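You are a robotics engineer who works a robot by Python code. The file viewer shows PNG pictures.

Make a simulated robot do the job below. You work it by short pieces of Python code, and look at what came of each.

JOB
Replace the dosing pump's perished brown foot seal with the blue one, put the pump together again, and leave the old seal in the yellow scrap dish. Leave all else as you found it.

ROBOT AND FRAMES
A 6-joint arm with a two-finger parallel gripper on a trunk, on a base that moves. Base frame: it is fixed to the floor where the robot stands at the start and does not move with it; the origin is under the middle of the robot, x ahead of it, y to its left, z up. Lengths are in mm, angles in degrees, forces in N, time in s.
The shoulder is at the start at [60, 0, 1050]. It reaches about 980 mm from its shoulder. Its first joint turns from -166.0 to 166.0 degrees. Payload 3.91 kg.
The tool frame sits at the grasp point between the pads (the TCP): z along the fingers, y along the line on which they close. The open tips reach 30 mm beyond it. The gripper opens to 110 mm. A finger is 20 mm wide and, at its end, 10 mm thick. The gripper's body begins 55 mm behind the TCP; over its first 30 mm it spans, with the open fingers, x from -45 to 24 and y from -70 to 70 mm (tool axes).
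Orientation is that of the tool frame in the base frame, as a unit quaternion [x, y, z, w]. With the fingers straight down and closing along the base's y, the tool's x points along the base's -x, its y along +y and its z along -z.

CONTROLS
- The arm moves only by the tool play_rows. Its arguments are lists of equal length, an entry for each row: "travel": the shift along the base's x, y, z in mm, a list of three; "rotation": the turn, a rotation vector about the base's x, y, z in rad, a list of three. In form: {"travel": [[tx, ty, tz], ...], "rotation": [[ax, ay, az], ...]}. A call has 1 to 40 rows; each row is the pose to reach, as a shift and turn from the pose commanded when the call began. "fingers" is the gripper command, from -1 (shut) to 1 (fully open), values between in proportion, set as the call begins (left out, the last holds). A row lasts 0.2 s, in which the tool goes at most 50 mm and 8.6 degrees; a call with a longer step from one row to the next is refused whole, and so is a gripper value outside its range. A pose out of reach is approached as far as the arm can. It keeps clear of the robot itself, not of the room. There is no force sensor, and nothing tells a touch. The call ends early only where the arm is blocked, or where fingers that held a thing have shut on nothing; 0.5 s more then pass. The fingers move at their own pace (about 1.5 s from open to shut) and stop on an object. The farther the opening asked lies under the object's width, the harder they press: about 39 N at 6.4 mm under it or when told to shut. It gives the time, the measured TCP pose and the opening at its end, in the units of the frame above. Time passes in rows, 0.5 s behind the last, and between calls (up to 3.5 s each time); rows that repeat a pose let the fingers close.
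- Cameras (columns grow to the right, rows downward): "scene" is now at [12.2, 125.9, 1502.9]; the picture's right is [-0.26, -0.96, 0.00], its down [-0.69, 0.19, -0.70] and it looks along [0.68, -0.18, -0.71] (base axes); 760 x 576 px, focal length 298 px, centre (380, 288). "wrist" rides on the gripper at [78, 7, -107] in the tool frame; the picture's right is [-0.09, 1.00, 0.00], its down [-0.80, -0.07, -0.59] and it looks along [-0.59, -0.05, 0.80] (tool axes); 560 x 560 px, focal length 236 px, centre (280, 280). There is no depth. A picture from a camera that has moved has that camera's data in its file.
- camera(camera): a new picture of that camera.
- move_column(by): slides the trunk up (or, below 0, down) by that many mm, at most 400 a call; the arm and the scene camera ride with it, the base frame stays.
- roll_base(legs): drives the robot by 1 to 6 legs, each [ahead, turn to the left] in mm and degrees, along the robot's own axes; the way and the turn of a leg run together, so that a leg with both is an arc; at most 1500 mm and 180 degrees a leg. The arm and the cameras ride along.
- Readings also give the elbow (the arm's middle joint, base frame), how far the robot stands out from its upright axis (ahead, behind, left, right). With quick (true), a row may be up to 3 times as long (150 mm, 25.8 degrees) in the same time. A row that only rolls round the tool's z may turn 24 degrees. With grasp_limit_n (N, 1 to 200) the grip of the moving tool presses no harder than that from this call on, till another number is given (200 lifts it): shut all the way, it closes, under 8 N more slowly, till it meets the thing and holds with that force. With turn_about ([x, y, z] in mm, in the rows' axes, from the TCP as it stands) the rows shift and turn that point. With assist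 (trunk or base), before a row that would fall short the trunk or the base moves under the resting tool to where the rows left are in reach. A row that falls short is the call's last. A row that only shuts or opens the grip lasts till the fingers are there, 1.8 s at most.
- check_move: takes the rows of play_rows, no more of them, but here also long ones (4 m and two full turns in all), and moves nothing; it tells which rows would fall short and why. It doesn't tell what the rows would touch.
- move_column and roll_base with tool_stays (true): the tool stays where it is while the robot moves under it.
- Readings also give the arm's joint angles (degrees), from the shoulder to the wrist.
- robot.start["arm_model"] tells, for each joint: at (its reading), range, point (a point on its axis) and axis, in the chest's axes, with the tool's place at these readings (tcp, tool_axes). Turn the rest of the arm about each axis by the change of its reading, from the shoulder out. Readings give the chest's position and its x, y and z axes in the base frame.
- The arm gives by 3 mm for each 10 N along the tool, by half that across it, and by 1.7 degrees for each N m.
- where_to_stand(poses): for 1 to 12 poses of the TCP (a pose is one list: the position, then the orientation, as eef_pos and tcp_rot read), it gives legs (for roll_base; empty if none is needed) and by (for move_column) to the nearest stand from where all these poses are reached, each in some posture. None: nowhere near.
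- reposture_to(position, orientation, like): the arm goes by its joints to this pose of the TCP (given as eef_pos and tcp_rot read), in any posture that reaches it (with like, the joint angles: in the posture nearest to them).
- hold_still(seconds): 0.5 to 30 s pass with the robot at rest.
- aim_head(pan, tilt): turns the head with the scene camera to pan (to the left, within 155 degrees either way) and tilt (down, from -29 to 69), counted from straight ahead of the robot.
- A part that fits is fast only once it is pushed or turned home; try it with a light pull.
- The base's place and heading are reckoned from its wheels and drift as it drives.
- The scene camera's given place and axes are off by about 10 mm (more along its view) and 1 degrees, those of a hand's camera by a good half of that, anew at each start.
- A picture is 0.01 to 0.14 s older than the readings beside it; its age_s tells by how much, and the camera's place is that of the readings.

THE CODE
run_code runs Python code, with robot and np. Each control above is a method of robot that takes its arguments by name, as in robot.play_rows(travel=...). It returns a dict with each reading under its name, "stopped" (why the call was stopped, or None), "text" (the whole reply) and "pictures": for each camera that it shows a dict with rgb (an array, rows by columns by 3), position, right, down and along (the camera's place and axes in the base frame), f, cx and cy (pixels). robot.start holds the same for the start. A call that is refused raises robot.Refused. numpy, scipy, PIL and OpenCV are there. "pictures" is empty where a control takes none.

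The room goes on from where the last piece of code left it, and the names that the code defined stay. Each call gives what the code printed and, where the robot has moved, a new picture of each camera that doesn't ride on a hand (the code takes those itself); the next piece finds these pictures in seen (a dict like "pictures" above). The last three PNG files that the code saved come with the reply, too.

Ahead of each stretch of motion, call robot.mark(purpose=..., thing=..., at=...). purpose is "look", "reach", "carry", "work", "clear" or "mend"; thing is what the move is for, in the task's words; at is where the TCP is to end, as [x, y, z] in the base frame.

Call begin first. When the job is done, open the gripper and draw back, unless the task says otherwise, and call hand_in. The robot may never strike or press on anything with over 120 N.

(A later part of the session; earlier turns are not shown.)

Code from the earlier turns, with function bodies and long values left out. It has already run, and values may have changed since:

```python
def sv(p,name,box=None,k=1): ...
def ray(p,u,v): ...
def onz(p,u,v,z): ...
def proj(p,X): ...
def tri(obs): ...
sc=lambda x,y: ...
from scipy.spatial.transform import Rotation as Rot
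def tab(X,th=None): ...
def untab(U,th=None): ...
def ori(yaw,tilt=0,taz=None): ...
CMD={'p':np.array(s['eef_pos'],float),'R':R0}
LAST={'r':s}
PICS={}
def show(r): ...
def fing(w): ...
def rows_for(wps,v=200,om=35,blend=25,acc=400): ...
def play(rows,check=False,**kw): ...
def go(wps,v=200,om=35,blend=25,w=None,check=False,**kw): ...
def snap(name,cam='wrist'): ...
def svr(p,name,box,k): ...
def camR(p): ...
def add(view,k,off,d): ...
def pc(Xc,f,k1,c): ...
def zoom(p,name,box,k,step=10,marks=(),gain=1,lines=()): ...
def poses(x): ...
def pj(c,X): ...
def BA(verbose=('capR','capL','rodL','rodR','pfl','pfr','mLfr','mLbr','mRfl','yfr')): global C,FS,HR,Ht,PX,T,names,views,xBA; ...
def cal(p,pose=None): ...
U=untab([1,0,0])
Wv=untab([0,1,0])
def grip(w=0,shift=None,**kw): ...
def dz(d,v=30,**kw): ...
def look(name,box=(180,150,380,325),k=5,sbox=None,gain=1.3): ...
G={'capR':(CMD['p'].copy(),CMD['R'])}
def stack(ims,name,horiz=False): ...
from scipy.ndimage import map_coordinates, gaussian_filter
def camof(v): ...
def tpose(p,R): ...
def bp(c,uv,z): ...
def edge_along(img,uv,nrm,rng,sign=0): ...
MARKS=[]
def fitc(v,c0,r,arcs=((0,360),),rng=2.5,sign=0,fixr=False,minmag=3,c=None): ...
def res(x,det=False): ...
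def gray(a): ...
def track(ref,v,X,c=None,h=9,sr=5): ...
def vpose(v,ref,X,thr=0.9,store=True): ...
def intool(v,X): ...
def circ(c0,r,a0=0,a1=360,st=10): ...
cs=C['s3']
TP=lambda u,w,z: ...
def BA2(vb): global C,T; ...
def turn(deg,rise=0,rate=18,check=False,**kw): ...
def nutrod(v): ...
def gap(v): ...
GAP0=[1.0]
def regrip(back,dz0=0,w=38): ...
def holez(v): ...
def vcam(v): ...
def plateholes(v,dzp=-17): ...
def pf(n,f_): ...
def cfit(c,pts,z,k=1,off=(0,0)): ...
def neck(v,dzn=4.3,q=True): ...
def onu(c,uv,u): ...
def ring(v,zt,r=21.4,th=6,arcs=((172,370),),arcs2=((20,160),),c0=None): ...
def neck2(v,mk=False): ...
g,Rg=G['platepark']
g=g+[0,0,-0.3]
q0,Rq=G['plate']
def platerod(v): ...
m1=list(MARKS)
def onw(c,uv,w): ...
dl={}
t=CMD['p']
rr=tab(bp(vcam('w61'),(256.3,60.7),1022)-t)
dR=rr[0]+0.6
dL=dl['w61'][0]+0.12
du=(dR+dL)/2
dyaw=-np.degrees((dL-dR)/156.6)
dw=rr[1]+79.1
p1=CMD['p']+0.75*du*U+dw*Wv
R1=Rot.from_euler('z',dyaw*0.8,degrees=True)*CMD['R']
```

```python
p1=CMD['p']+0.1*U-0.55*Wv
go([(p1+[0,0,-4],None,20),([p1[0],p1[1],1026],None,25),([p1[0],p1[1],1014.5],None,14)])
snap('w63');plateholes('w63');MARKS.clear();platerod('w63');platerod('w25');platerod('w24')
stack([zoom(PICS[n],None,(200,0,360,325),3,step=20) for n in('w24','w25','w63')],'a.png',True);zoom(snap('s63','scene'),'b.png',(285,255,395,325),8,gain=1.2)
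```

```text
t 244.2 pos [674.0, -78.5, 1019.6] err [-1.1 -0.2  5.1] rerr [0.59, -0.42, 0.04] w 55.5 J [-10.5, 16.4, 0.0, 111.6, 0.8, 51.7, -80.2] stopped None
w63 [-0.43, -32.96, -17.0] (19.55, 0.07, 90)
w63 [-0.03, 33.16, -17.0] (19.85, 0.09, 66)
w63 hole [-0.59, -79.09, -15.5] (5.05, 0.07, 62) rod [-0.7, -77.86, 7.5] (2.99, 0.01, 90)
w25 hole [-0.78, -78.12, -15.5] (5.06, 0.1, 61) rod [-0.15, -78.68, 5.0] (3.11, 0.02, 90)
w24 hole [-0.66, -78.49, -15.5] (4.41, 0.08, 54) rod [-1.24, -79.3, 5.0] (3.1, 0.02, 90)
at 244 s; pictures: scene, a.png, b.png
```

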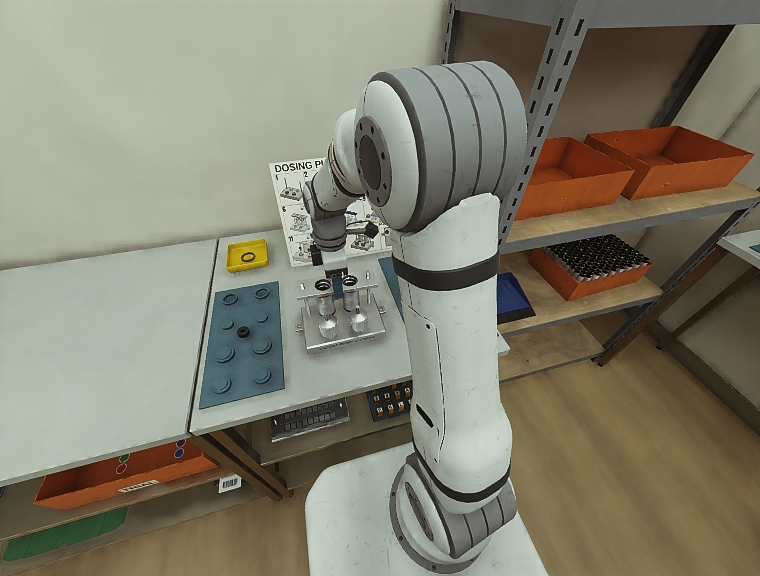

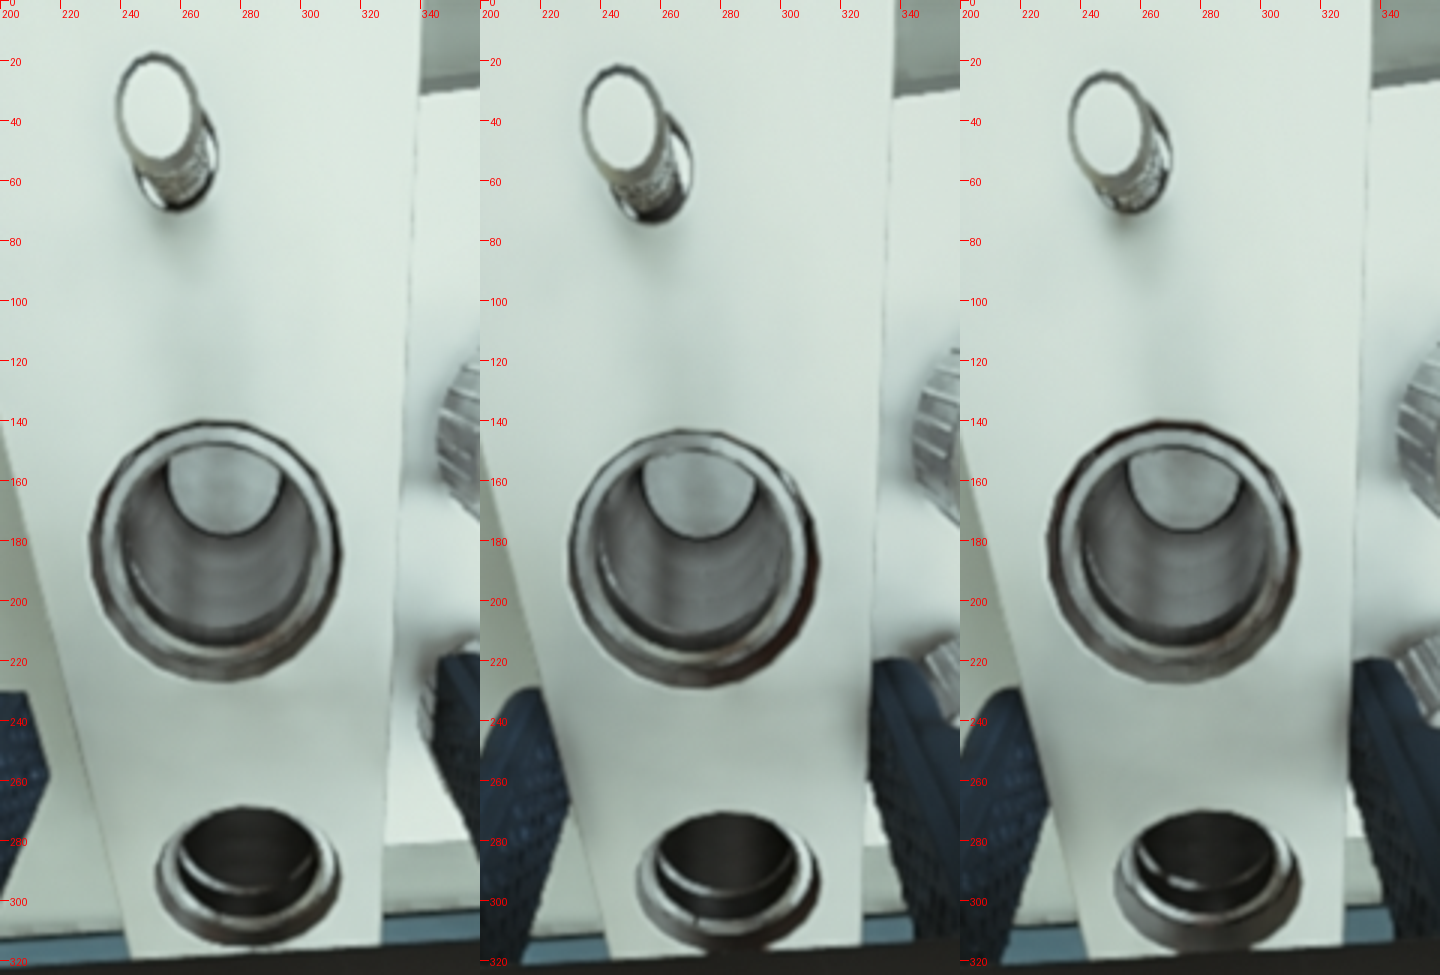

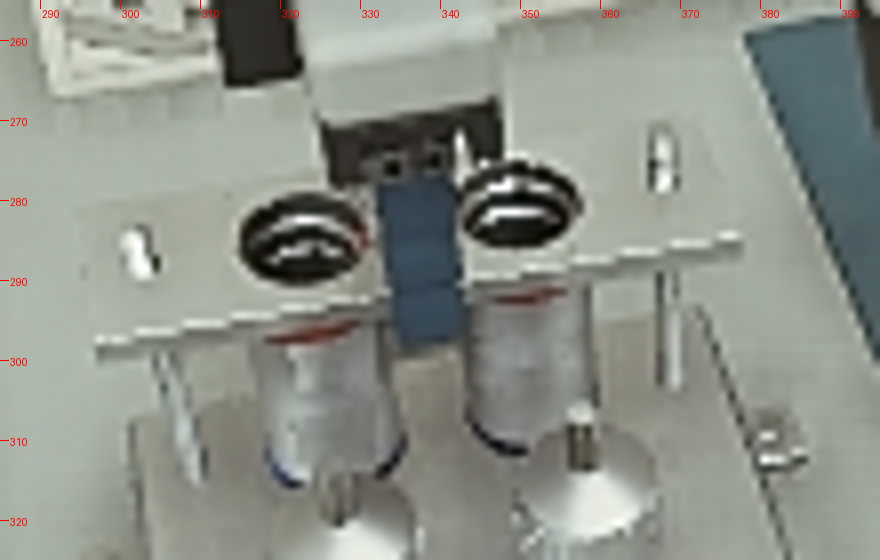

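```python
robot.mark(purpose='mend',thing='top plate (caught on the left neck)',at=q0.tolist())
p1=CMD['p']+0.2*U+1.0*Wv;R1=Rot.from_euler('z',-0.22,degrees=True)*CMD['R']
play([(CMD['p']+[0,0,3],CMD['R']),((CMD['p']+p1)/2+[0,0,5],R1),(p1+[0,0,5],R1),(p1+[0,0,4],R1),(p1+[0,0,2],R1),(p1+[0,0,0.5],R1)])
snap('w64');plateholes('w64');MARKS.clear();platerod('w64')
stack([zoom(PICS[n],None,(200,0,360,325),3,step=20) for n in('w24','w63','w64')],'a.png',True);zoom(snap('s64','scene'),'b.png',(285,255,395,325),8,gain=1.2)
```

```text
t 245.8 pos [676.5, -78.0, 1017.2] err [ 0.9 -0.6  2.2] rerr [-0.71, 0.19, -0.15] w 55.4 J [-11.2, 16.8, 0.0, 111.4, -0.9, 52.1, -78.1] stopped None
w64 [-0.56, -33.01, -17.0] (19.53, 0.07, 90)
w64 [0.11, 33.21, -17.0] (19.92, 0.1, 64)
w64 hole [-0.54, -78.26, -15.5] (4.22, 0.13, 53) rod [-0.89, -78.9, 7.0] (3.02, 0.02, 90)
at 246 s; pictures: scene, a.png, b.png
```

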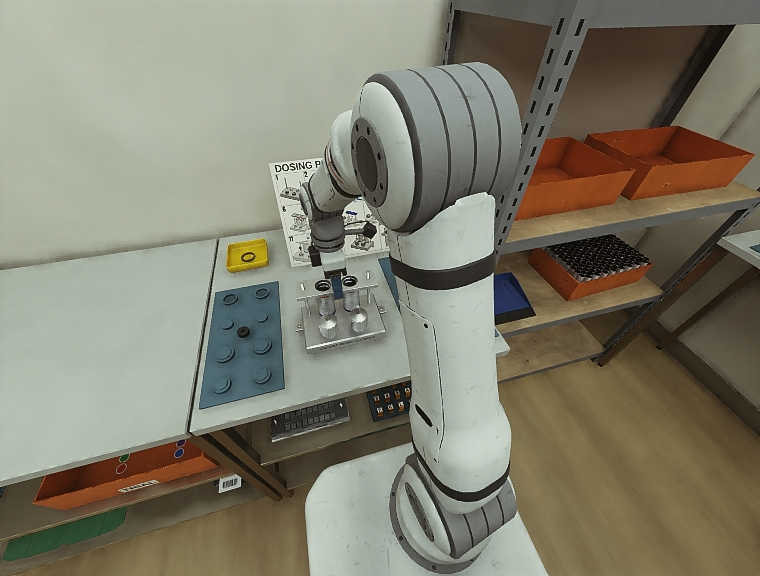

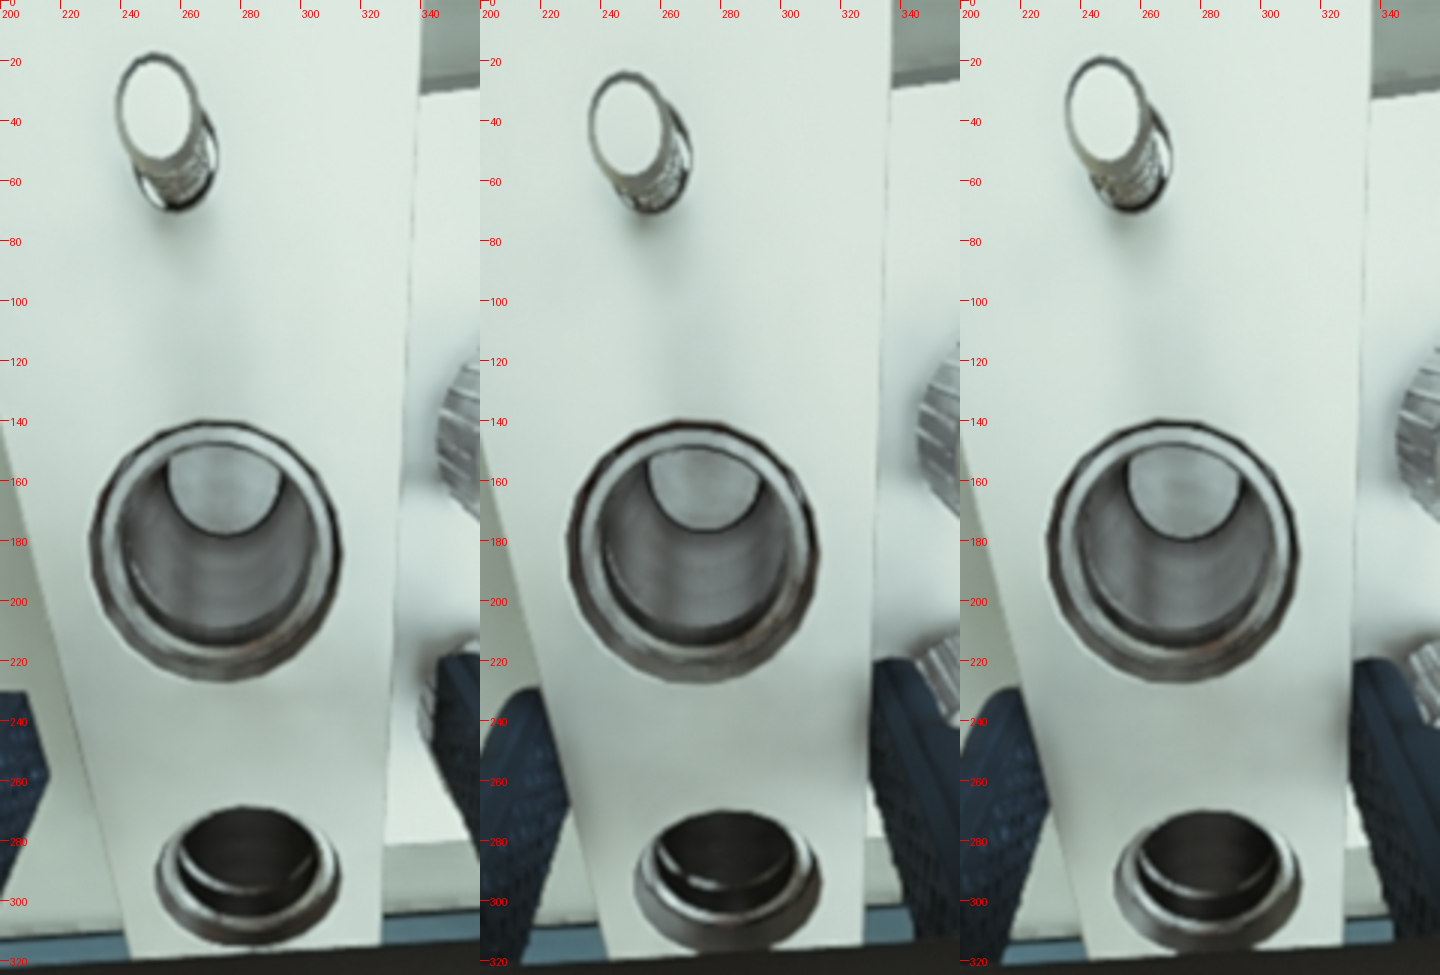

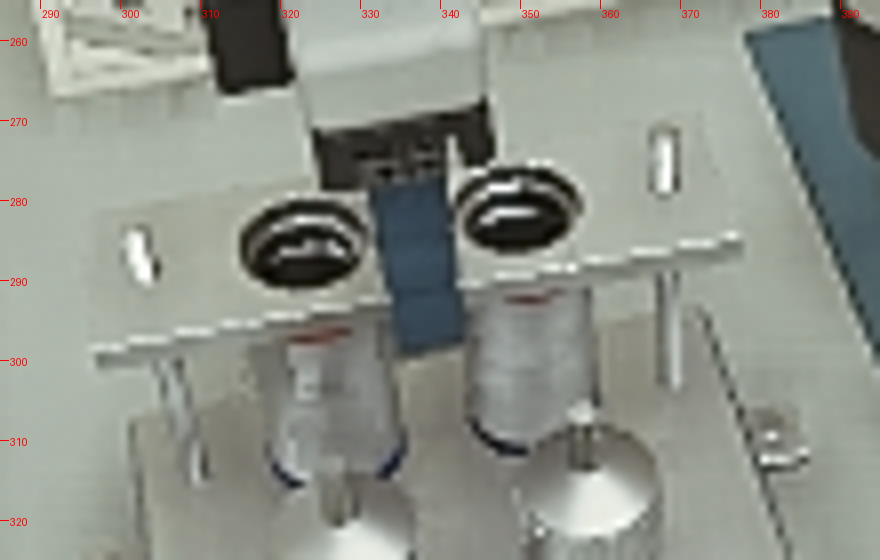

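```python
robot.mark(purpose='clear',thing='top plate',at=(q0+[0,0,60]).tolist())
play([(CMD['p']+[0,0,1.0],CMD['R'])]*3,fingers=fing(72));assert LAST['r']['width']>66
snap('w65');plateholes('w65');plateholes('w24')
for v in('w24','w65'):
    t=PICS[v]['cmd'][0]
    for w_,arcs in((-32.2,((0,360),)),(32.2,((0,180),))):
        f_=fitc(v,[*(t+w_*Wv)[:2],996.3],15.5,arcs,sign=1,rng=2.5,c=vcam(v));print(v,'neck',tab(f_[0]-t).round(2).tolist(),f_[1:])
stack([zoom(PICS[n],None,(200,0,360,325),3,step=20) for n in('w24','w65')],'a.png',True);snap('s65','scene')
stack([zoom(PICS[n],None,(290,268,385,322),9,gain=1.2) for n in('sw10','s65')],'b.png')
```

```text
t 246.7 pos [675.4, -77.5, 1016.6] err [-0.2 -0.1  0.6] rerr [-0.23, 0.12, 0.01] w 72.3 J [-11.0, 16.8, 0.0, 111.6, -0.3, 51.6, -78.6] stopped None
w65 [-0.56, -32.2, -17.0] (19.7, 0.06, 90)
w65 [-0.1, 33.58, -17.0] (19.66, 0.1, 61)
w24 [-0.79, -33.1, -17.0] (19.46, 0.07, 90)
w24 [-0.33, 31.64, -17.0] (19.38, 0.12, 62)
w24 neck [-0.98, -34.06, -20.7] (15.66, 0.11, 88)
w24 neck [-0.43, 30.09, -20.7] (14.98, 0.03, 45)
w65 neck [-0.96, -33.53, -19.7] (15.71, 0.12, 85)
w65 neck [-0.32, 31.35, -19.7] (15.02, 0.07, 44)
at 247 s; pictures: scene, a.png, b.png
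```

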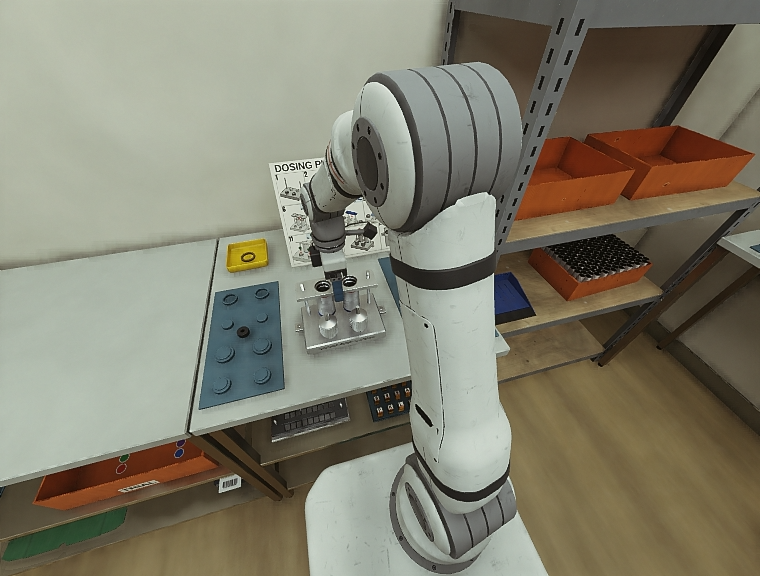

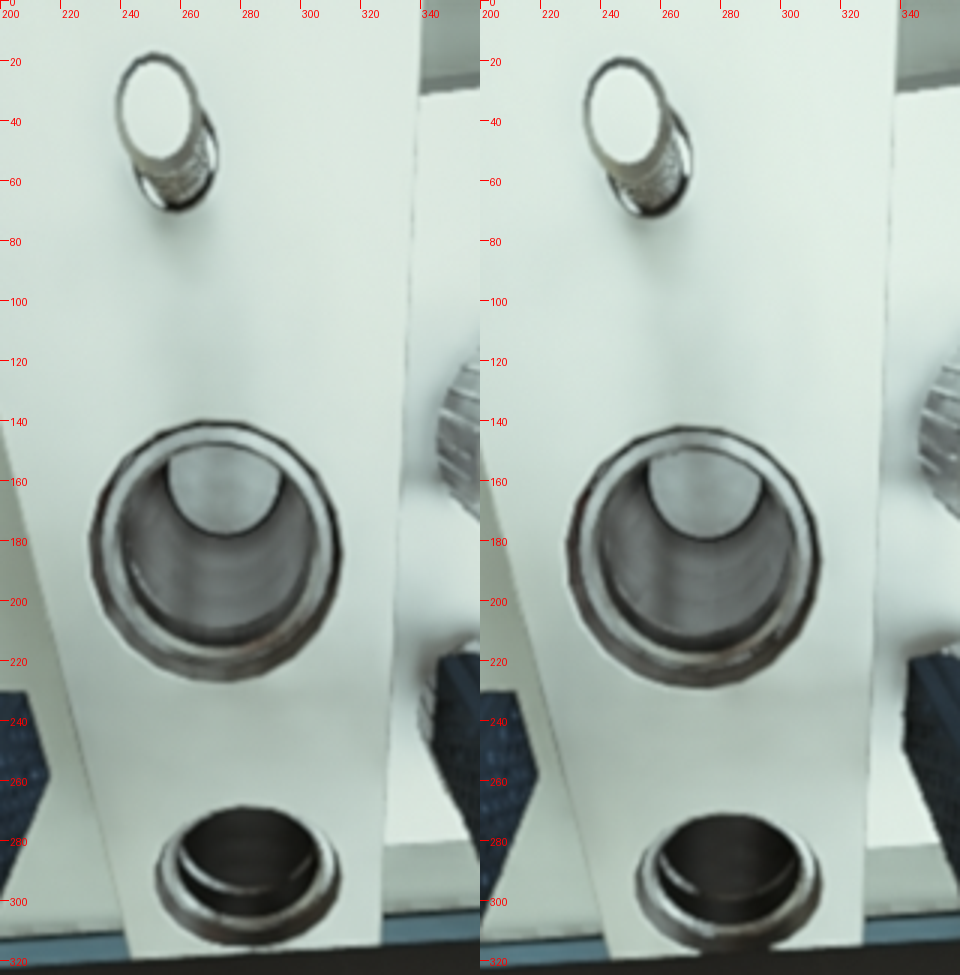

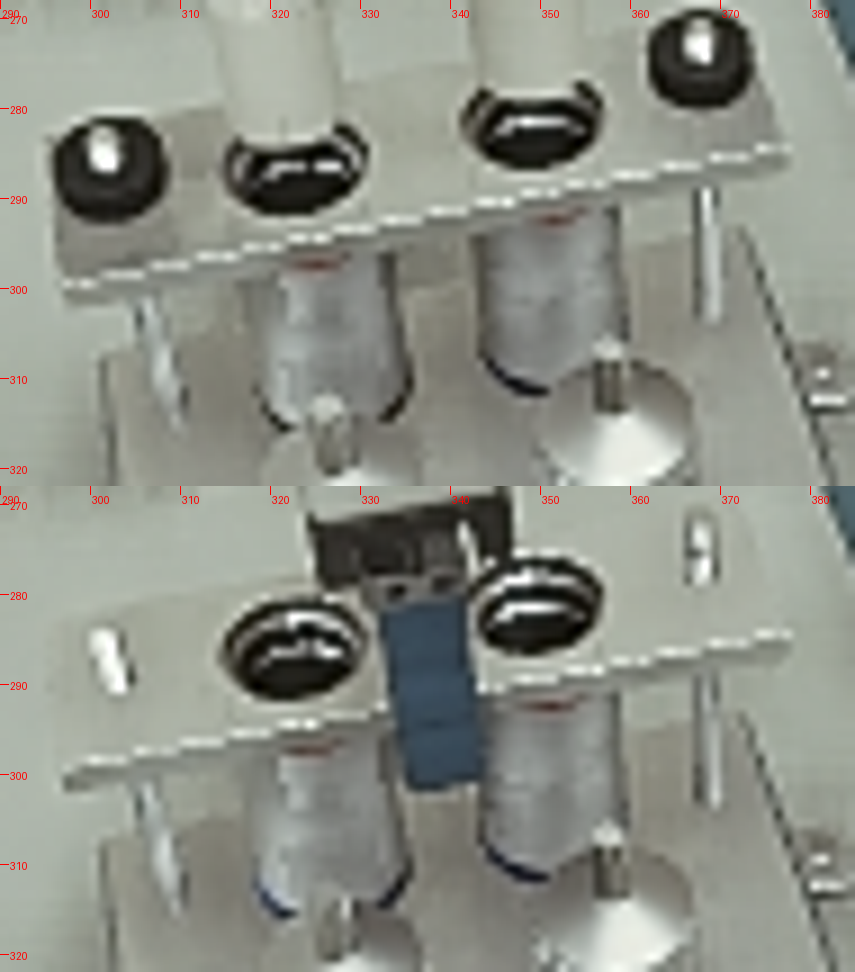

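```python
g,Rg=G['nutLpark']
robot.mark(purpose='reach',thing='left black nut',at=g.tolist())
go([(CMD['p']+[0,0,30],None,90)],blend=10) if False else None
wps=[(CMD['p']+[0,0,62],None,110),(TP(668,300,1080),ori(105),170),(g+[0,0,70],Rg,160),(g+[0,0,20],None,110),(g,None,50)]
rows=rows_for(wps,200,40,30)
play(rows[:len(rows)-6])
play(rows[len(rows)-6:],fingers=fing(42))
snap('w66');n,c=nutrod('w66');o=tab(n[0]);print(o,n[1:]);sh=CMD['R'].apply([-o[0]+0.2,o[1],0]);assert np.linalg.norm(sh)<3
play([(CMD['p']+sh*0.7,CMD['R'])]*3,fingers=-1);assert 23<LAST['r']['width']<29
nL=G['nutL'][0].copy()
robot.mark(purpose='carry',thing='left black nut (on to its tie rod)',at=(nL+[0,0,5]).tolist())
go([(g+[0,0,60],None,110),(TP(667,320,1090),ori(145),160),(nL+[0,0,82],ori(168),140),(nL+[0,0,68],None,60)],blend=30,om=40)
snap('w67');n,c=nutrod('w67');print('nut in hand',tab(n[0]),n[1:])
zoom(PICS['w67'],'a.png',(220,170,400,290),7,gain=1.3)
```

```text
t 249.6 pos [738.0, 144.3, 1010.5] err [-1.4  1.6  1.9] rerr [-0.22, -0.13, -0.06] w 72.3 J [-35.3, 28.0, 0.0, 94.9, -0.3, 57.0, -96.8] stopped None
t 251.0 pos [743.6, 156.1, 920.5] err [0.4 0.1 2. ] rerr [-0.22, -0.14, -0.05] w 42.1 J [-36.2, 36.0, 0.0, 97.3, -0.3, 46.7, -98.9] stopped None
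[  0.1  -0.1 -18.5] (14.0, 0.05, 26)
t 252.2 pos [743.8, 156.1, 920.3] err [0.5 0.1 1.8] rerr [-0.31, -0.08, -0.05] w 25.1 J [-36.2, 36.0, 0.0, 97.2, -0.3, 46.7, -98.9] stopped None
t 255.5 pos [697.1, -3.5, 1103.8] err [-0.1  0.1  1.8] rerr [0.11, -0.01, -0.17] w 25.1 J [-19.9, 13.7, 0.0, 101.0, 0.1, 65.2, -165.0] stopped None
nut in hand [  0.    0.2 -18.5] (14.0, 0.03, 26)
at 255 s; pictures: scene, a.png
```

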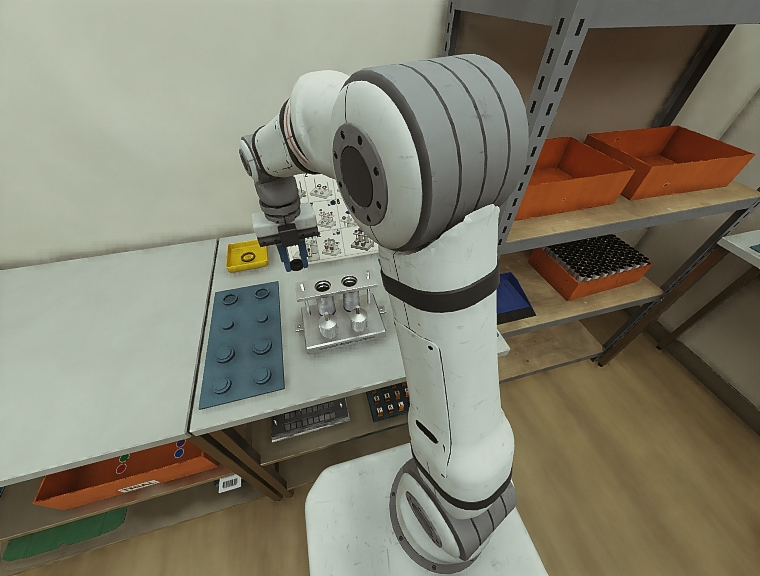

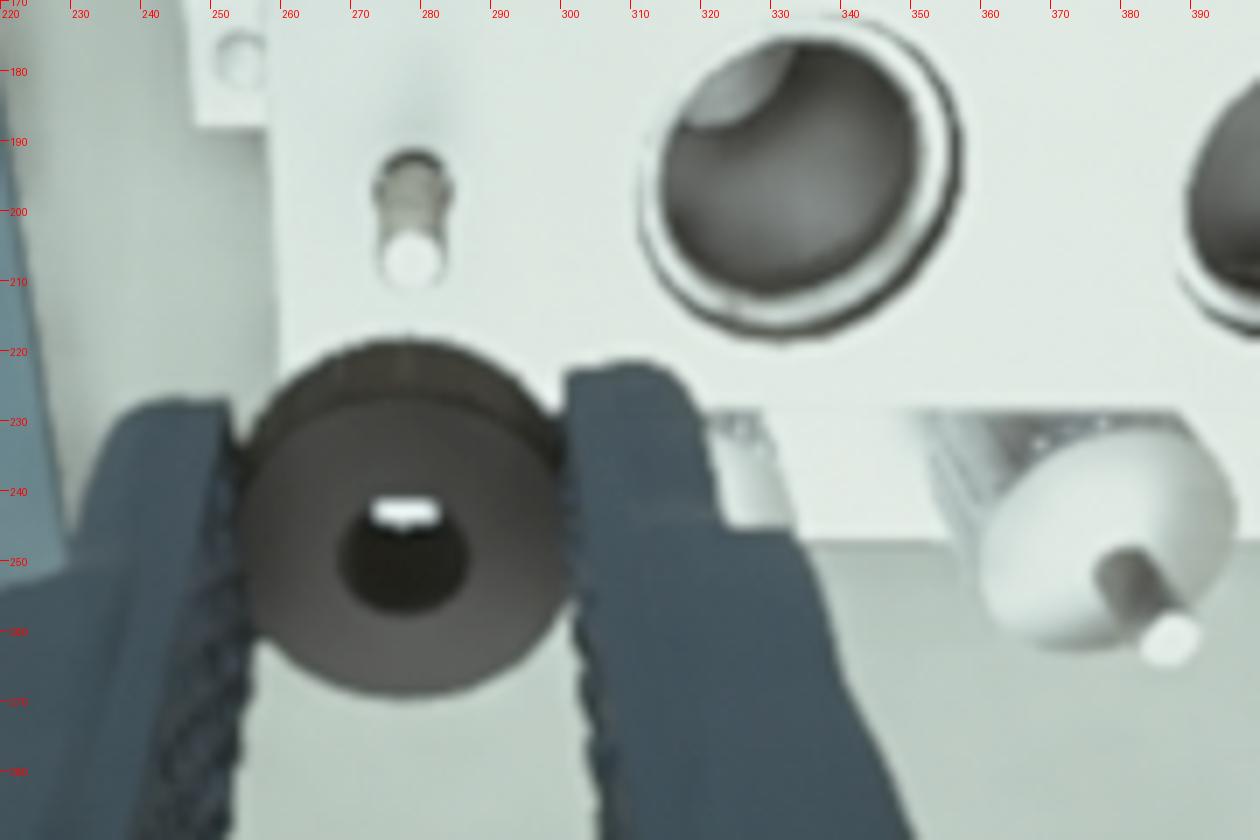

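```python
d=bp(vcam('w67'),(278.7,207),1020.8)-CMD['p'];print(d,CMD['R'].inv().apply(d));d[2]=0;assert np.linalg.norm(d)<2.5
p1=CMD['p']+0.7*d
go([([p1[0],p1[1],1061],None,60),([p1[0],p1[1],1042],None,18)])
snap('w68');GAP0[0]=4.6;gap('w68')
stack([zoom(PICS[n],None,(245,210,310,280),6,gain=1.8) for n in('wL5','w68')],'a.png',True)
```

```text
[  1.4  -0.6 -81.2] [ 1.5  0.3 81.2]
t 257.7 pos [698.1, -3.0, 1042.7] err [-0.1  1.   0.7] rerr [0.11, -0.01, -0.17] w 25.1 J [-19.8, 17.4, 0.0, 106.1, 0.1, 56.5, -165.1] stopped None
w68 nut [-0.16, 0.26] rod [-3.71, 0.26] (3.19, 0.03, 36) rise est 5.86
at 258 s; pictures: scene, a.png
```

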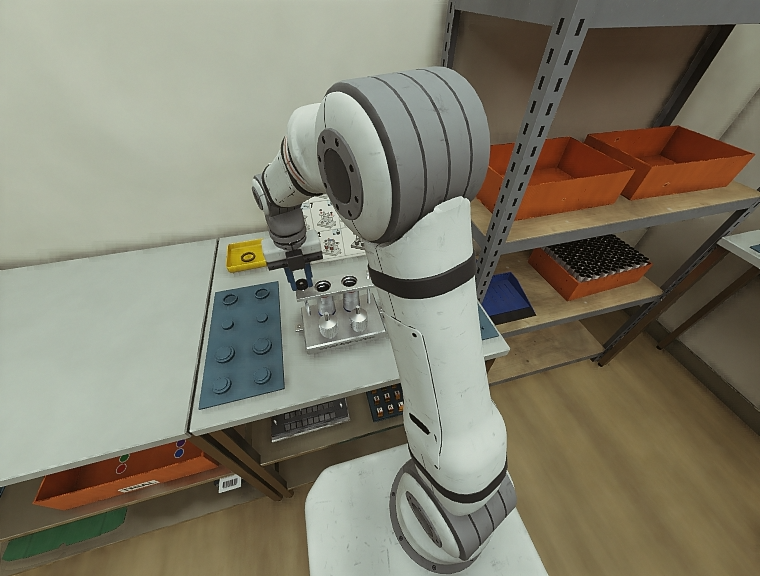

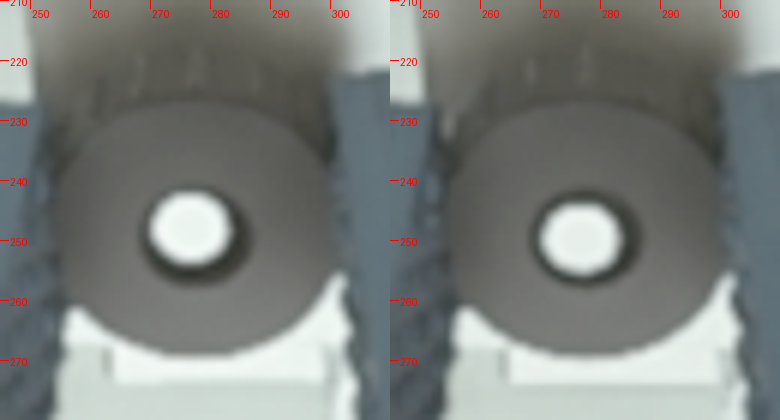

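```python
robot.mark(purpose='work',thing='left black nut (screw down)',at=nL.tolist())
go([(np.array([nL[0]+0.4,nL[1]-0.1,1037.0]),None)],v=15)
snap('w69');GAP0[0]=3.3;gap('w69')
turn(-330,-1.15,rate=20)
snap('wl1');GAP0[0]=2.5;gap('wl1')
stack([zoom(PICS[n],None,(245,210,310,280),5,gain=1.8) for n in('wL4','w69','wl1')],'a.png',True)
```

```text
t 258.4 pos [697.0, -3.1, 1041.2] err [-0.6  0.6  4.2] rerr [0.1, -0.13, -0.17] w 25.1 J [-19.8, 17.5, 0.0, 106.3, 0.2, 56.1, -165.1] stopped None
w69 nut [-0.22, 0.27] rod [-3.08, 0.58] (3.31, 0.02, 36) rise est 4.52
t 262.4 pos [696.8, -3.1, 1039.3] err [-0.8  0.6  3.5] rerr [0.11, 0.02, 0.53] w 25.1 J [-19.8, 17.6, 0.0, 106.3, 0.2, 56.0, 164.3] stopped None
wl1 nut [-0.18, 0.25] rod [-2.54, 0.54] (3.3, 0.02, 36) rise est 3.7
at 262 s; pictures: scene, a.png
```

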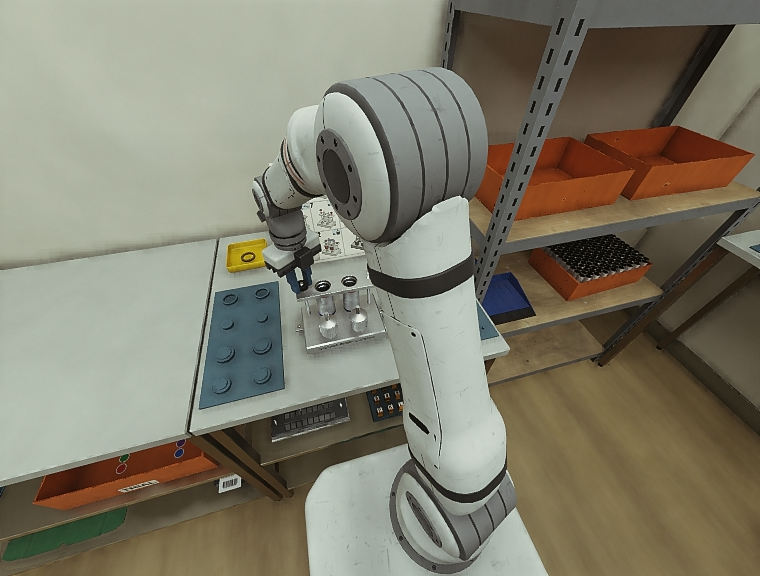

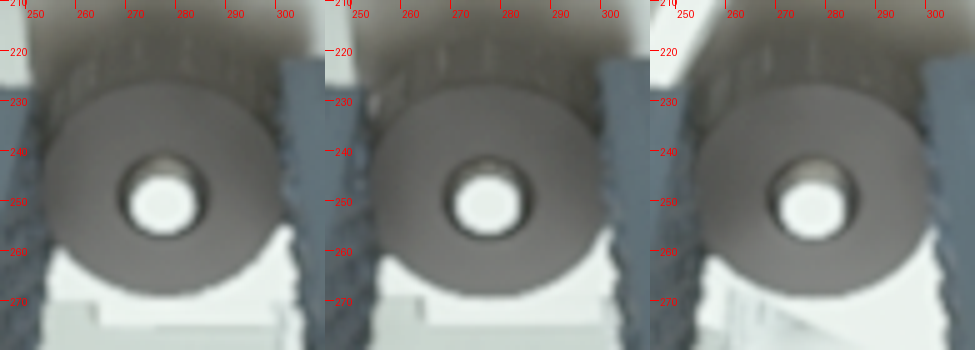

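```python
rise=3.9
for k in (2,3,4):
    regrip(330,1034+rise-CMD['p'][2])
    turn(-330,-1.5,rate=23.6)
    v='wl%d'%k;snap(v);GAP0[0]=max(0,0.6*(rise-1.1));rise=gap(v)+0.2
    if rise<0.1 or LAST['r']['stopped']: break
stack([zoom(PICS[n],None,(245,210,310,280),5,gain=1.8) for n in('wl2','wl3',v,'wL0')],'a.png',True)
```

```text
t 263.2 pos [697.8, -2.8, 1037.8] err [ 0.2  0.9 -0.1] rerr [0.13, -0.1, -0.05] w 38.1 J [-19.8, 17.6, 0.0, 106.4, 0.2, 55.9, 164.8] stopped None
t 266.6 pos [698.1, -3.1, 1039.3] err [0.5 0.6 1.4] rerr [-0.23, 0.02, 0.29] w 38.1 J [-19.9, 17.6, 0.0, 106.3, -0.2, 56.1, -165.2] stopped None
t 267.4 pos [698.4, -2.9, 1039.1] err [0.8 0.8 1.2] rerr [-0.11, 0.01, 0.18] w 26.4 J [-19.9, 17.7, 0.0, 106.2, -0.1, 56.1, -165.2] stopped None
t 270.8 pos [697.4, -3.4, 1037.0] err [-0.2  0.3  0.6] rerr [-0.21, -0.15, 0.06] w 26.4 J [-20.0, 17.6, 0.0, 106.5, -0.3, 55.7, 165.1] stopped None
wl2 nut [0.35, 0.19] rod [-1.25, 0.49] (3.18, 0.02, 36) rise est 2.63
t 271.6 pos [697.9, -4.1, 1039.4] err [ 0.3 -0.4  2.6] rerr [-0.21, -0.15, -0.05] w 38.5 J [-19.9, 17.6, 0.0, 106.5, -0.3, 55.7, 165.0] stopped None
t 275.1 pos [696.8, -3.5, 1038.0] err [-0.8  0.2  1.2] rerr [-0.37, -0.19, 0.07] w 38.5 J [-20.0, 17.6, 0.0, 106.6, -0.3, 55.7, -164.9] stopped None
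t 275.6 pos [696.7, -3.6, 1038.5] err [-0.9  0.1  1.7] rerr [-0.37, -0.19, 0.07] w 26.6 J [-20.0, 17.6, 0.0, 106.6, -0.3, 55.7, -165.0] stopped None
t 279.0 pos [696.5, -4.3, 1036.3] err [-1.1 -0.6  1. ] rerr [-0.06, -0.36, 0.19] w 26.6 J [-20.0, 17.6, 0.0, 106.7, -0.1, 55.5, 164.9] stopped None
wl3 nut [-0.61, 0.18] rod [-1.58, 0.41] (3.23, 0.02, 36) rise est 1.5
t 279.8 pos [697.5, -1.8, 1036.2] err [-0.1  1.9  0.5] rerr [-0.08, -0.24, 0.19] w 37.6 J [-20.0, 17.7, 0.0, 106.7, -0.1, 55.5, 164.9] stopped None
t 283.4 pos [697.5, -1.7, 1036.0] err [-0.1  2.   0.3] rerr [-0.11, 0.01, 0.41] w 37.6 J [-20.0, 17.8, 0.0, 106.5, -0.1, 55.7, -165.3] stopped None
t 284.1 pos [697.8, -1.8, 1036.6] err [0.2 1.9 0.9] rerr [-0.22, 0.14, -0.06] w 25.0 J [-20.0, 17.8, 0.0, 106.4, -0.2, 55.8, -164.8] stopped None
t 287.5 pos [697.8, -3.1, 1036.4] err [0.2 0.6 2.2] rerr [-0.21, -0.15, 0.06] w 25.0 J [-20.0, 17.9, 0.0, 106.6, -0.2, 55.5, 165.1] stopped None
wl4 nut [0.05, 0.22] rod [-0.01, 0.41] (3.15, 0.02, 36) rise est 0.11
at 288 s; pictures: scene, a.png
```

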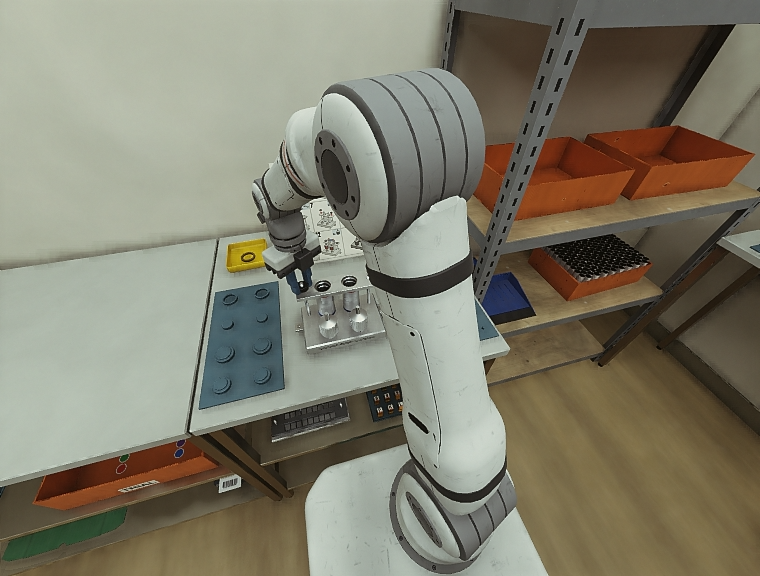

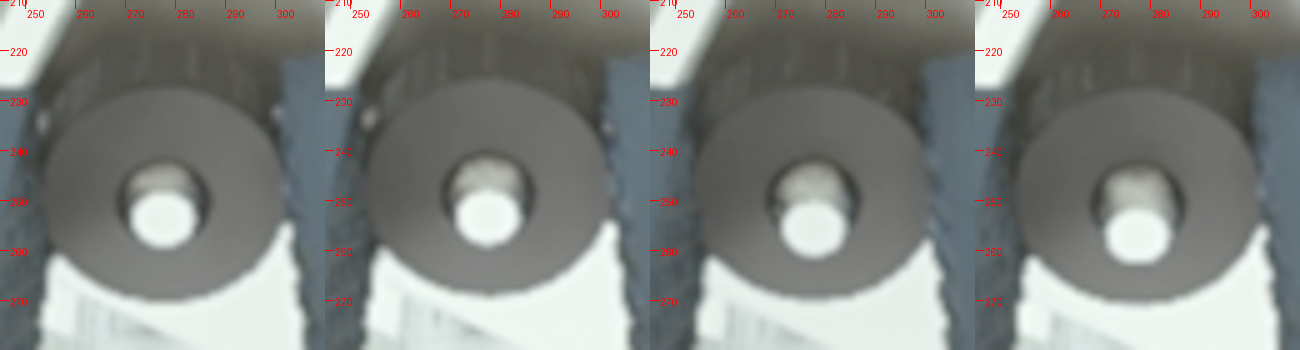

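```python
regrip(250,1034.3-CMD['p'][2])
L=['wl5'];snap('wl5')
def yawerr(): return np.degrees((Rot.from_quat(LAST['r']['tcp_rot'])*CMD['R'].inv()).as_rotvec()[2])
for k,a in enumerate((100,30,30,30)):
    turn(-a,-a/330*1.2,rate=15 if a>50 else 8);v='wl5_%d'%k;snap(v);GAP0[0]=0;gap(v);L.append(v)
    if yawerr()>0.8 or LAST['r']['stopped']: break
stack([zoom(PICS[n],None,(250,210,305,275),5,gain=2.2) for n in L],'a.png',True)
```

```text
t 288.5 pos [698.0, -3.1, 1036.1] err [0.4 0.6 1.8] rerr [-0.21, -0.15, 0.06] w 38.2 J [-20.0, 17.9, 0.0, 106.6, -0.2, 55.5, 165.1] stopped None
t 291.4 pos [696.9, -4.1, 1037.3] err [-0.7 -0.4  3. ] rerr [0.16, 0.16, 0.38] w 38.2 J [-19.8, 17.9, 0.0, 106.5, 0.1, 55.8, -85.5] stopped None
t 292.1 pos [697.2, -4.2, 1037.1] err [-0.4 -0.5  2.8] rerr [0.16, 0.16, 0.38] w 26.9 J [-19.8, 17.9, 0.0, 106.5, 0.2, 55.7, -85.6] stopped None
t 294.1 pos [695.7, -4.6, 1035.4] err [-1.9 -0.9  1.5] rerr [0.23, -0.02, -0.06] w 26.9 J [-19.8, 17.8, 0.0, 106.8, 0.2, 55.3, 14.8] stopped None
wl5_0 nut [0.57, 0.22] rod [0.11, 0.45] (3.63, 0.05, 36) rise est -0.02
t 295.6 pos [695.8, -4.3, 1035.3] err [-1.8 -0.6  1.5] rerr [0.07, -0.15, -0.2] w 26.9 J [-19.9, 17.8, 0.0, 106.8, 0.1, 55.2, 45.2] stopped None
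wl5_1 nut [0.5, 0.25] rod [0.13, 0.5] (3.64, 0.09, 36) rise est -0.18
t 297.0 pos [696.1, -4.2, 1035.2] err [-1.5 -0.5  1.5] rerr [0.09, -0.07, -0.02] w 26.9 J [-20.0, 17.8, 0.0, 106.8, 0.0, 55.2, 75.1] stopped None
wl5_2 nut [0.49, 0.23] rod [0.19, 0.53] (3.66, 0.06, 36) rise est -0.32
t 298.3 pos [696.6, -2.8, 1034.9] err [-1.   0.9  1.3] rerr [-0.18, -0.14, 0.07] w 26.9 J [-20.0, 17.8, 0.0, 106.8, -0.1, 55.2, 105.0] stopped None
wl5_3 nut [0.47, 0.24] rod [-0.28, 0.43] (4.01, 0.1, 36) rise est -0.17
at 298 s; pictures: scene, a.png
```

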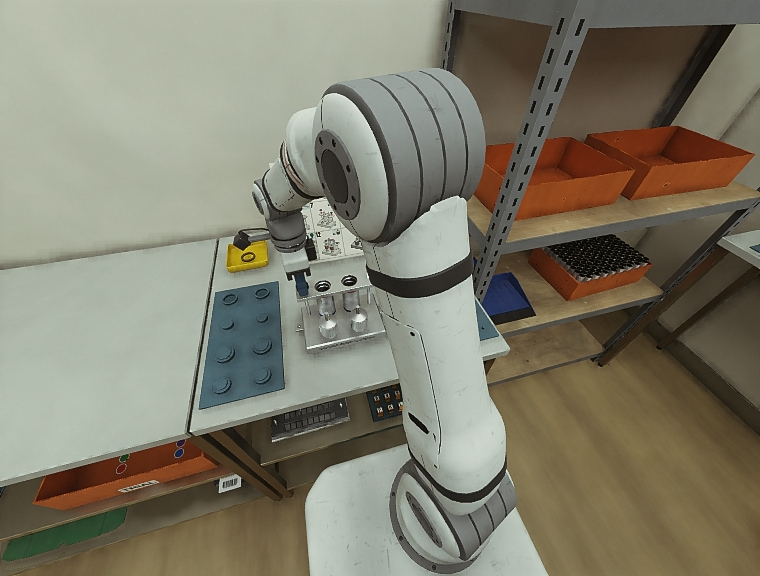

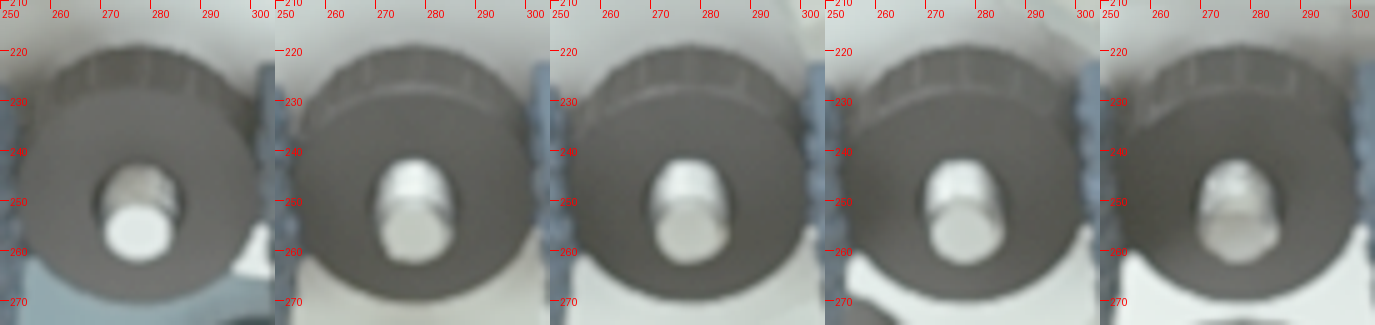

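```python
L=[L[-1]]
for k,a in enumerate((30,32)):
    turn(-a,-0.1,rate=8);v='wl5_%d'%(k+4);snap(v);GAP0[0]=0;gap(v);L.append(v)
    if yawerr()>0.8 or LAST['r']['stopped']: break
stack([zoom(PICS[n],None,(250,210,305,275),5,gain=2.2) for n in L+['wL0']],'a.png',True)
```

```text
t 299.6 pos [696.8, -2.9, 1034.8] err [-0.8  0.8  1.3] rerr [-0.06, -0.15, -0.1] w 26.9 J [-20.0, 17.8, 0.0, 106.8, -0.2, 55.3, 135.3] stopped None
wl5_4 nut [0.48, 0.25] rod [0.58, 0.22] (3.38, 0.02, 36) rise est -0.54
t 300.9 pos [697.0, -3.2, 1034.7] err [-0.6  0.5  1.3] rerr [-0.21, -0.15, -0.02] w 26.9 J [-20.0, 18.0, 0.0, 106.6, -0.2, 55.4, 167.1] stopped None
wl5_5 nut [0.52, 0.2] rod [0.51, 0.2] (3.46, 0.04, 36) rise est -0.47
at 301 s; pictures: scene, a.png
```

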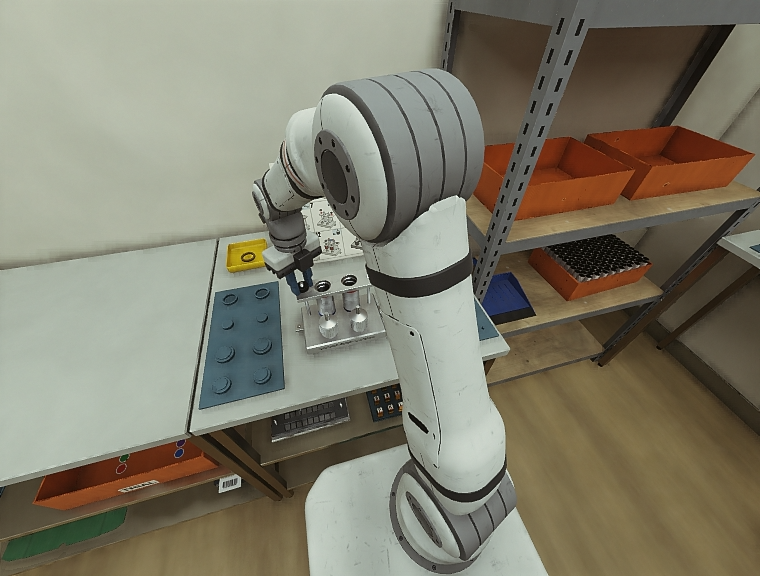

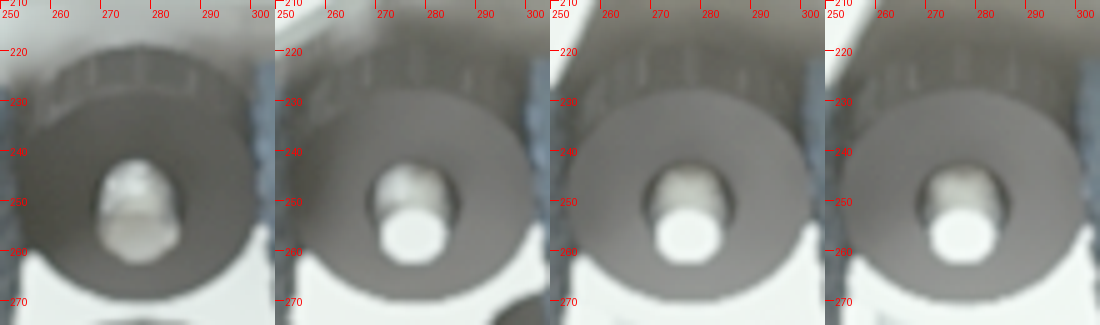

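```python
def ribs(v):
    a=PICS[v]['rgb'].astype(float).mean(-1);n,c=nutrod(v);an=np.arange(-42,43,1.);pr=0
    for z in (-22,-24,-26,-28):
        uv=pj(c,np.array([n[0][0],n[0][1],z])+14*(np.outer(np.cos(np.radians(an+180)),U)+np.outer(np.sin(np.radians(an+180)),Wv)));pr=pr+map_coordinates(a,[uv[:,1]-.5,uv[:,0]-.5],order=1)
    pr=pr-gaussian_filter(pr,6);z_=(pr*np.exp(2j*np.pi*an/22.5)).sum();return round(float(np.angle(z_)/2/np.pi*22.5),1),round(float(abs(z_)/len(an)),2)
print([ribs(v) for v in ['wl5']+['wl5_%d'%k for k in range(6)]])
regrip(180,1034.0-CMD['p'][2])
L=['wl6'];snap('wl6');r0=ribs('wl6');w0_=LAST['r']['width'];print(r0)
for k,a in enumerate((32,32,32,32,32)):
    turn(-a,-0.1,rate=8);v='wl6_%d'%k;snap(v);gap(v);L.append(v);r1=ribs(v);print(r1)
    if yawerr()>0.8 or LAST['r']['stopped'] or abs((r1[0]-r0[0]+11.25)%22.5-11.25)>5 or abs(LAST['r']['width']-w0_)>0.4: break
stack([zoom(PICS[n],None,(250,210,305,275),4,gain=2.2) for n in L],'a.png',True)
```

```text
[(-6.2, 1.46), (-3.7, 1.12), (-2.6, 1.85), (-3.1, 1.88), (-4.3, 1.98), (-5.1, 2.04), (-5.3, 2.84)]
t 301.7 pos [698.8, -4.7, 1034.5] err [ 1.2 -1.   0.5] rerr [-0.21, -0.15, -0.13] w 37.8 J [-19.9, 17.9, 0.0, 106.7, -0.2, 55.3, 167.2] stopped None
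t 303.9 pos [698.5, -3.8, 1035.4] err [ 0.9 -0.1  1.4] rerr [0.24, -0.08, 0.1] w 37.8 J [-19.8, 17.9, 0.0, 106.6, 0.4, 55.5, -13.6] stopped None
t 304.7 pos [697.0, -5.1, 1035.2] err [-0.6 -1.4  1.2] rerr [0.23, 0.03, 0.1] w 26.6 J [-19.7, 17.8, 0.0, 106.8, 0.4, 55.4, -13.6] stopped None
(-4.4, 1.05)
t 306.0 pos [696.0, -3.8, 1034.8] err [-1.6 -0.1  0.9] rerr [0.34, -0.05, 0.37] w 26.6 J [-19.8, 17.8, 0.0, 106.9, 0.4, 55.2, 18.3] stopped None
wl6_0 nut [0.99, 0.22] rod [0.66, 0.32] (3.84, 0.06, 36) rise est -0.58
(-4.5, 1.62)
t 307.4 pos [697.2, -3.1, 1034.9] err [-0.4  0.6  1.1] rerr [0.27, -0.24, 0.1] w 26.6 J [-19.8, 17.7, 0.0, 107.0, 0.3, 55.1, 50.6] stopped None
wl6_1 nut [0.94, 0.23] rod [0.89, 0.52] (3.69, 0.1, 36) rise est -0.79
(-3.6, 2.24)
t 308.7 pos [697.5, -2.1, 1034.6] err [-0.1  1.6  0.9] rerr [0.1, -0.24, 0.14] w 26.6 J [-19.9, 17.8, 0.0, 106.9, 0.2, 55.0, 82.8] stopped None
wl6_2 nut [0.92, 0.19] rod [0.71, 0.64] (3.91, 0.04, 36) rise est -0.89
(-3.8, 2.02)
t 310.0 pos [698.3, -1.0, 1034.7] err [0.7 2.7 1.1] rerr [0.03, -0.25, 0.24] w 26.6 J [-20.0, 17.7, 0.0, 107.0, 0.0, 54.9, 114.8] stopped None
wl6_3 nut [0.89, 0.2] rod [1.07, 0.43] (3.6, 0.02, 36) rise est -1.04
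(-4.6, 1.61)
t 311.3 pos [698.8, -1.4, 1034.6] err [1.2 2.3 1.1] rerr [-0.11, -0.4, 0.11] w 26.6 J [-20.1, 17.8, 0.0, 106.8, -0.2, 55.0, 147.1] stopped None
wl6_4 nut [0.93, 0.19] rod [1.48, 0.26] (3.32, 0.05, 36) rise est -1.19
(-6.3, 2.07)
at 311 s; pictures: scene, a.png
```

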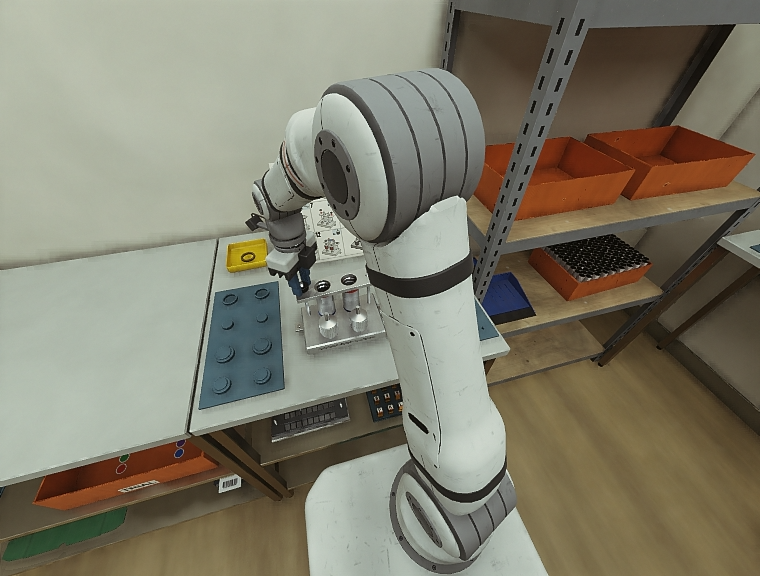

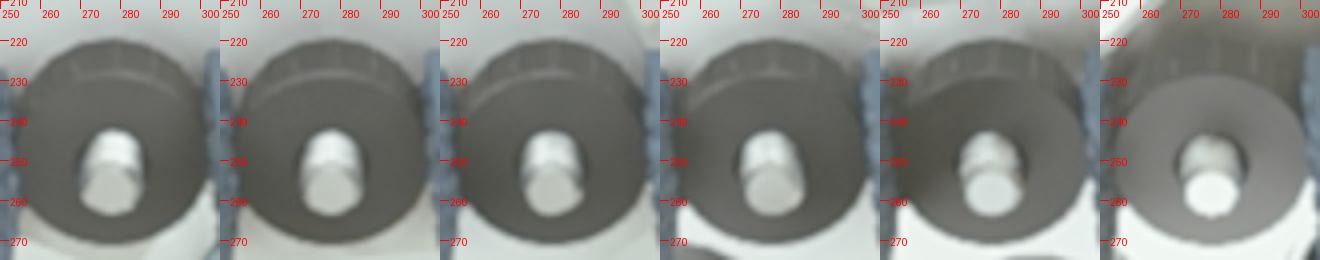

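```python
snap('s70','scene')
stack([zoom(PICS[n],None,(290,268,385,312),11,gain=1.2) for n in('s65','s70')],'a.png')
def plate_z(v):
    """height of the plate's lower front edge at several places along it, from the scene picture"""
    o=[]
    for ws in (np.arange(28,37,1.),np.arange(47,63,1.),np.arange(176,192,1.)):
        X=np.array([TP(641,w_,991) for w_ in ws]);uv=pj(cs,X);n=pj(cs,X+[0,0,1])-uv;sc_=np.linalg.norm(n,axis=1).mean();n/=sc_
        e,mg=edge_along(PICS[v]['rgb'],uv,n,2.2,-1);o.append(round(float(np.median(((e-uv)*n).sum(1))/sc_),1))
    return o
for v in('sw10','s63','s64','s65','s70'): print(v,plate_z(v))
```

```text
sw10 [1.1, 2.2, 3.9]
s63 [0.8, 0.5, 7.3]
s64 [0.2, 1.2, 7.7]
s65 [0.3, 2.8, 4.2]
s70 [5.1, 7.8, 0.0]
at 311 s; pictures: a.png
```

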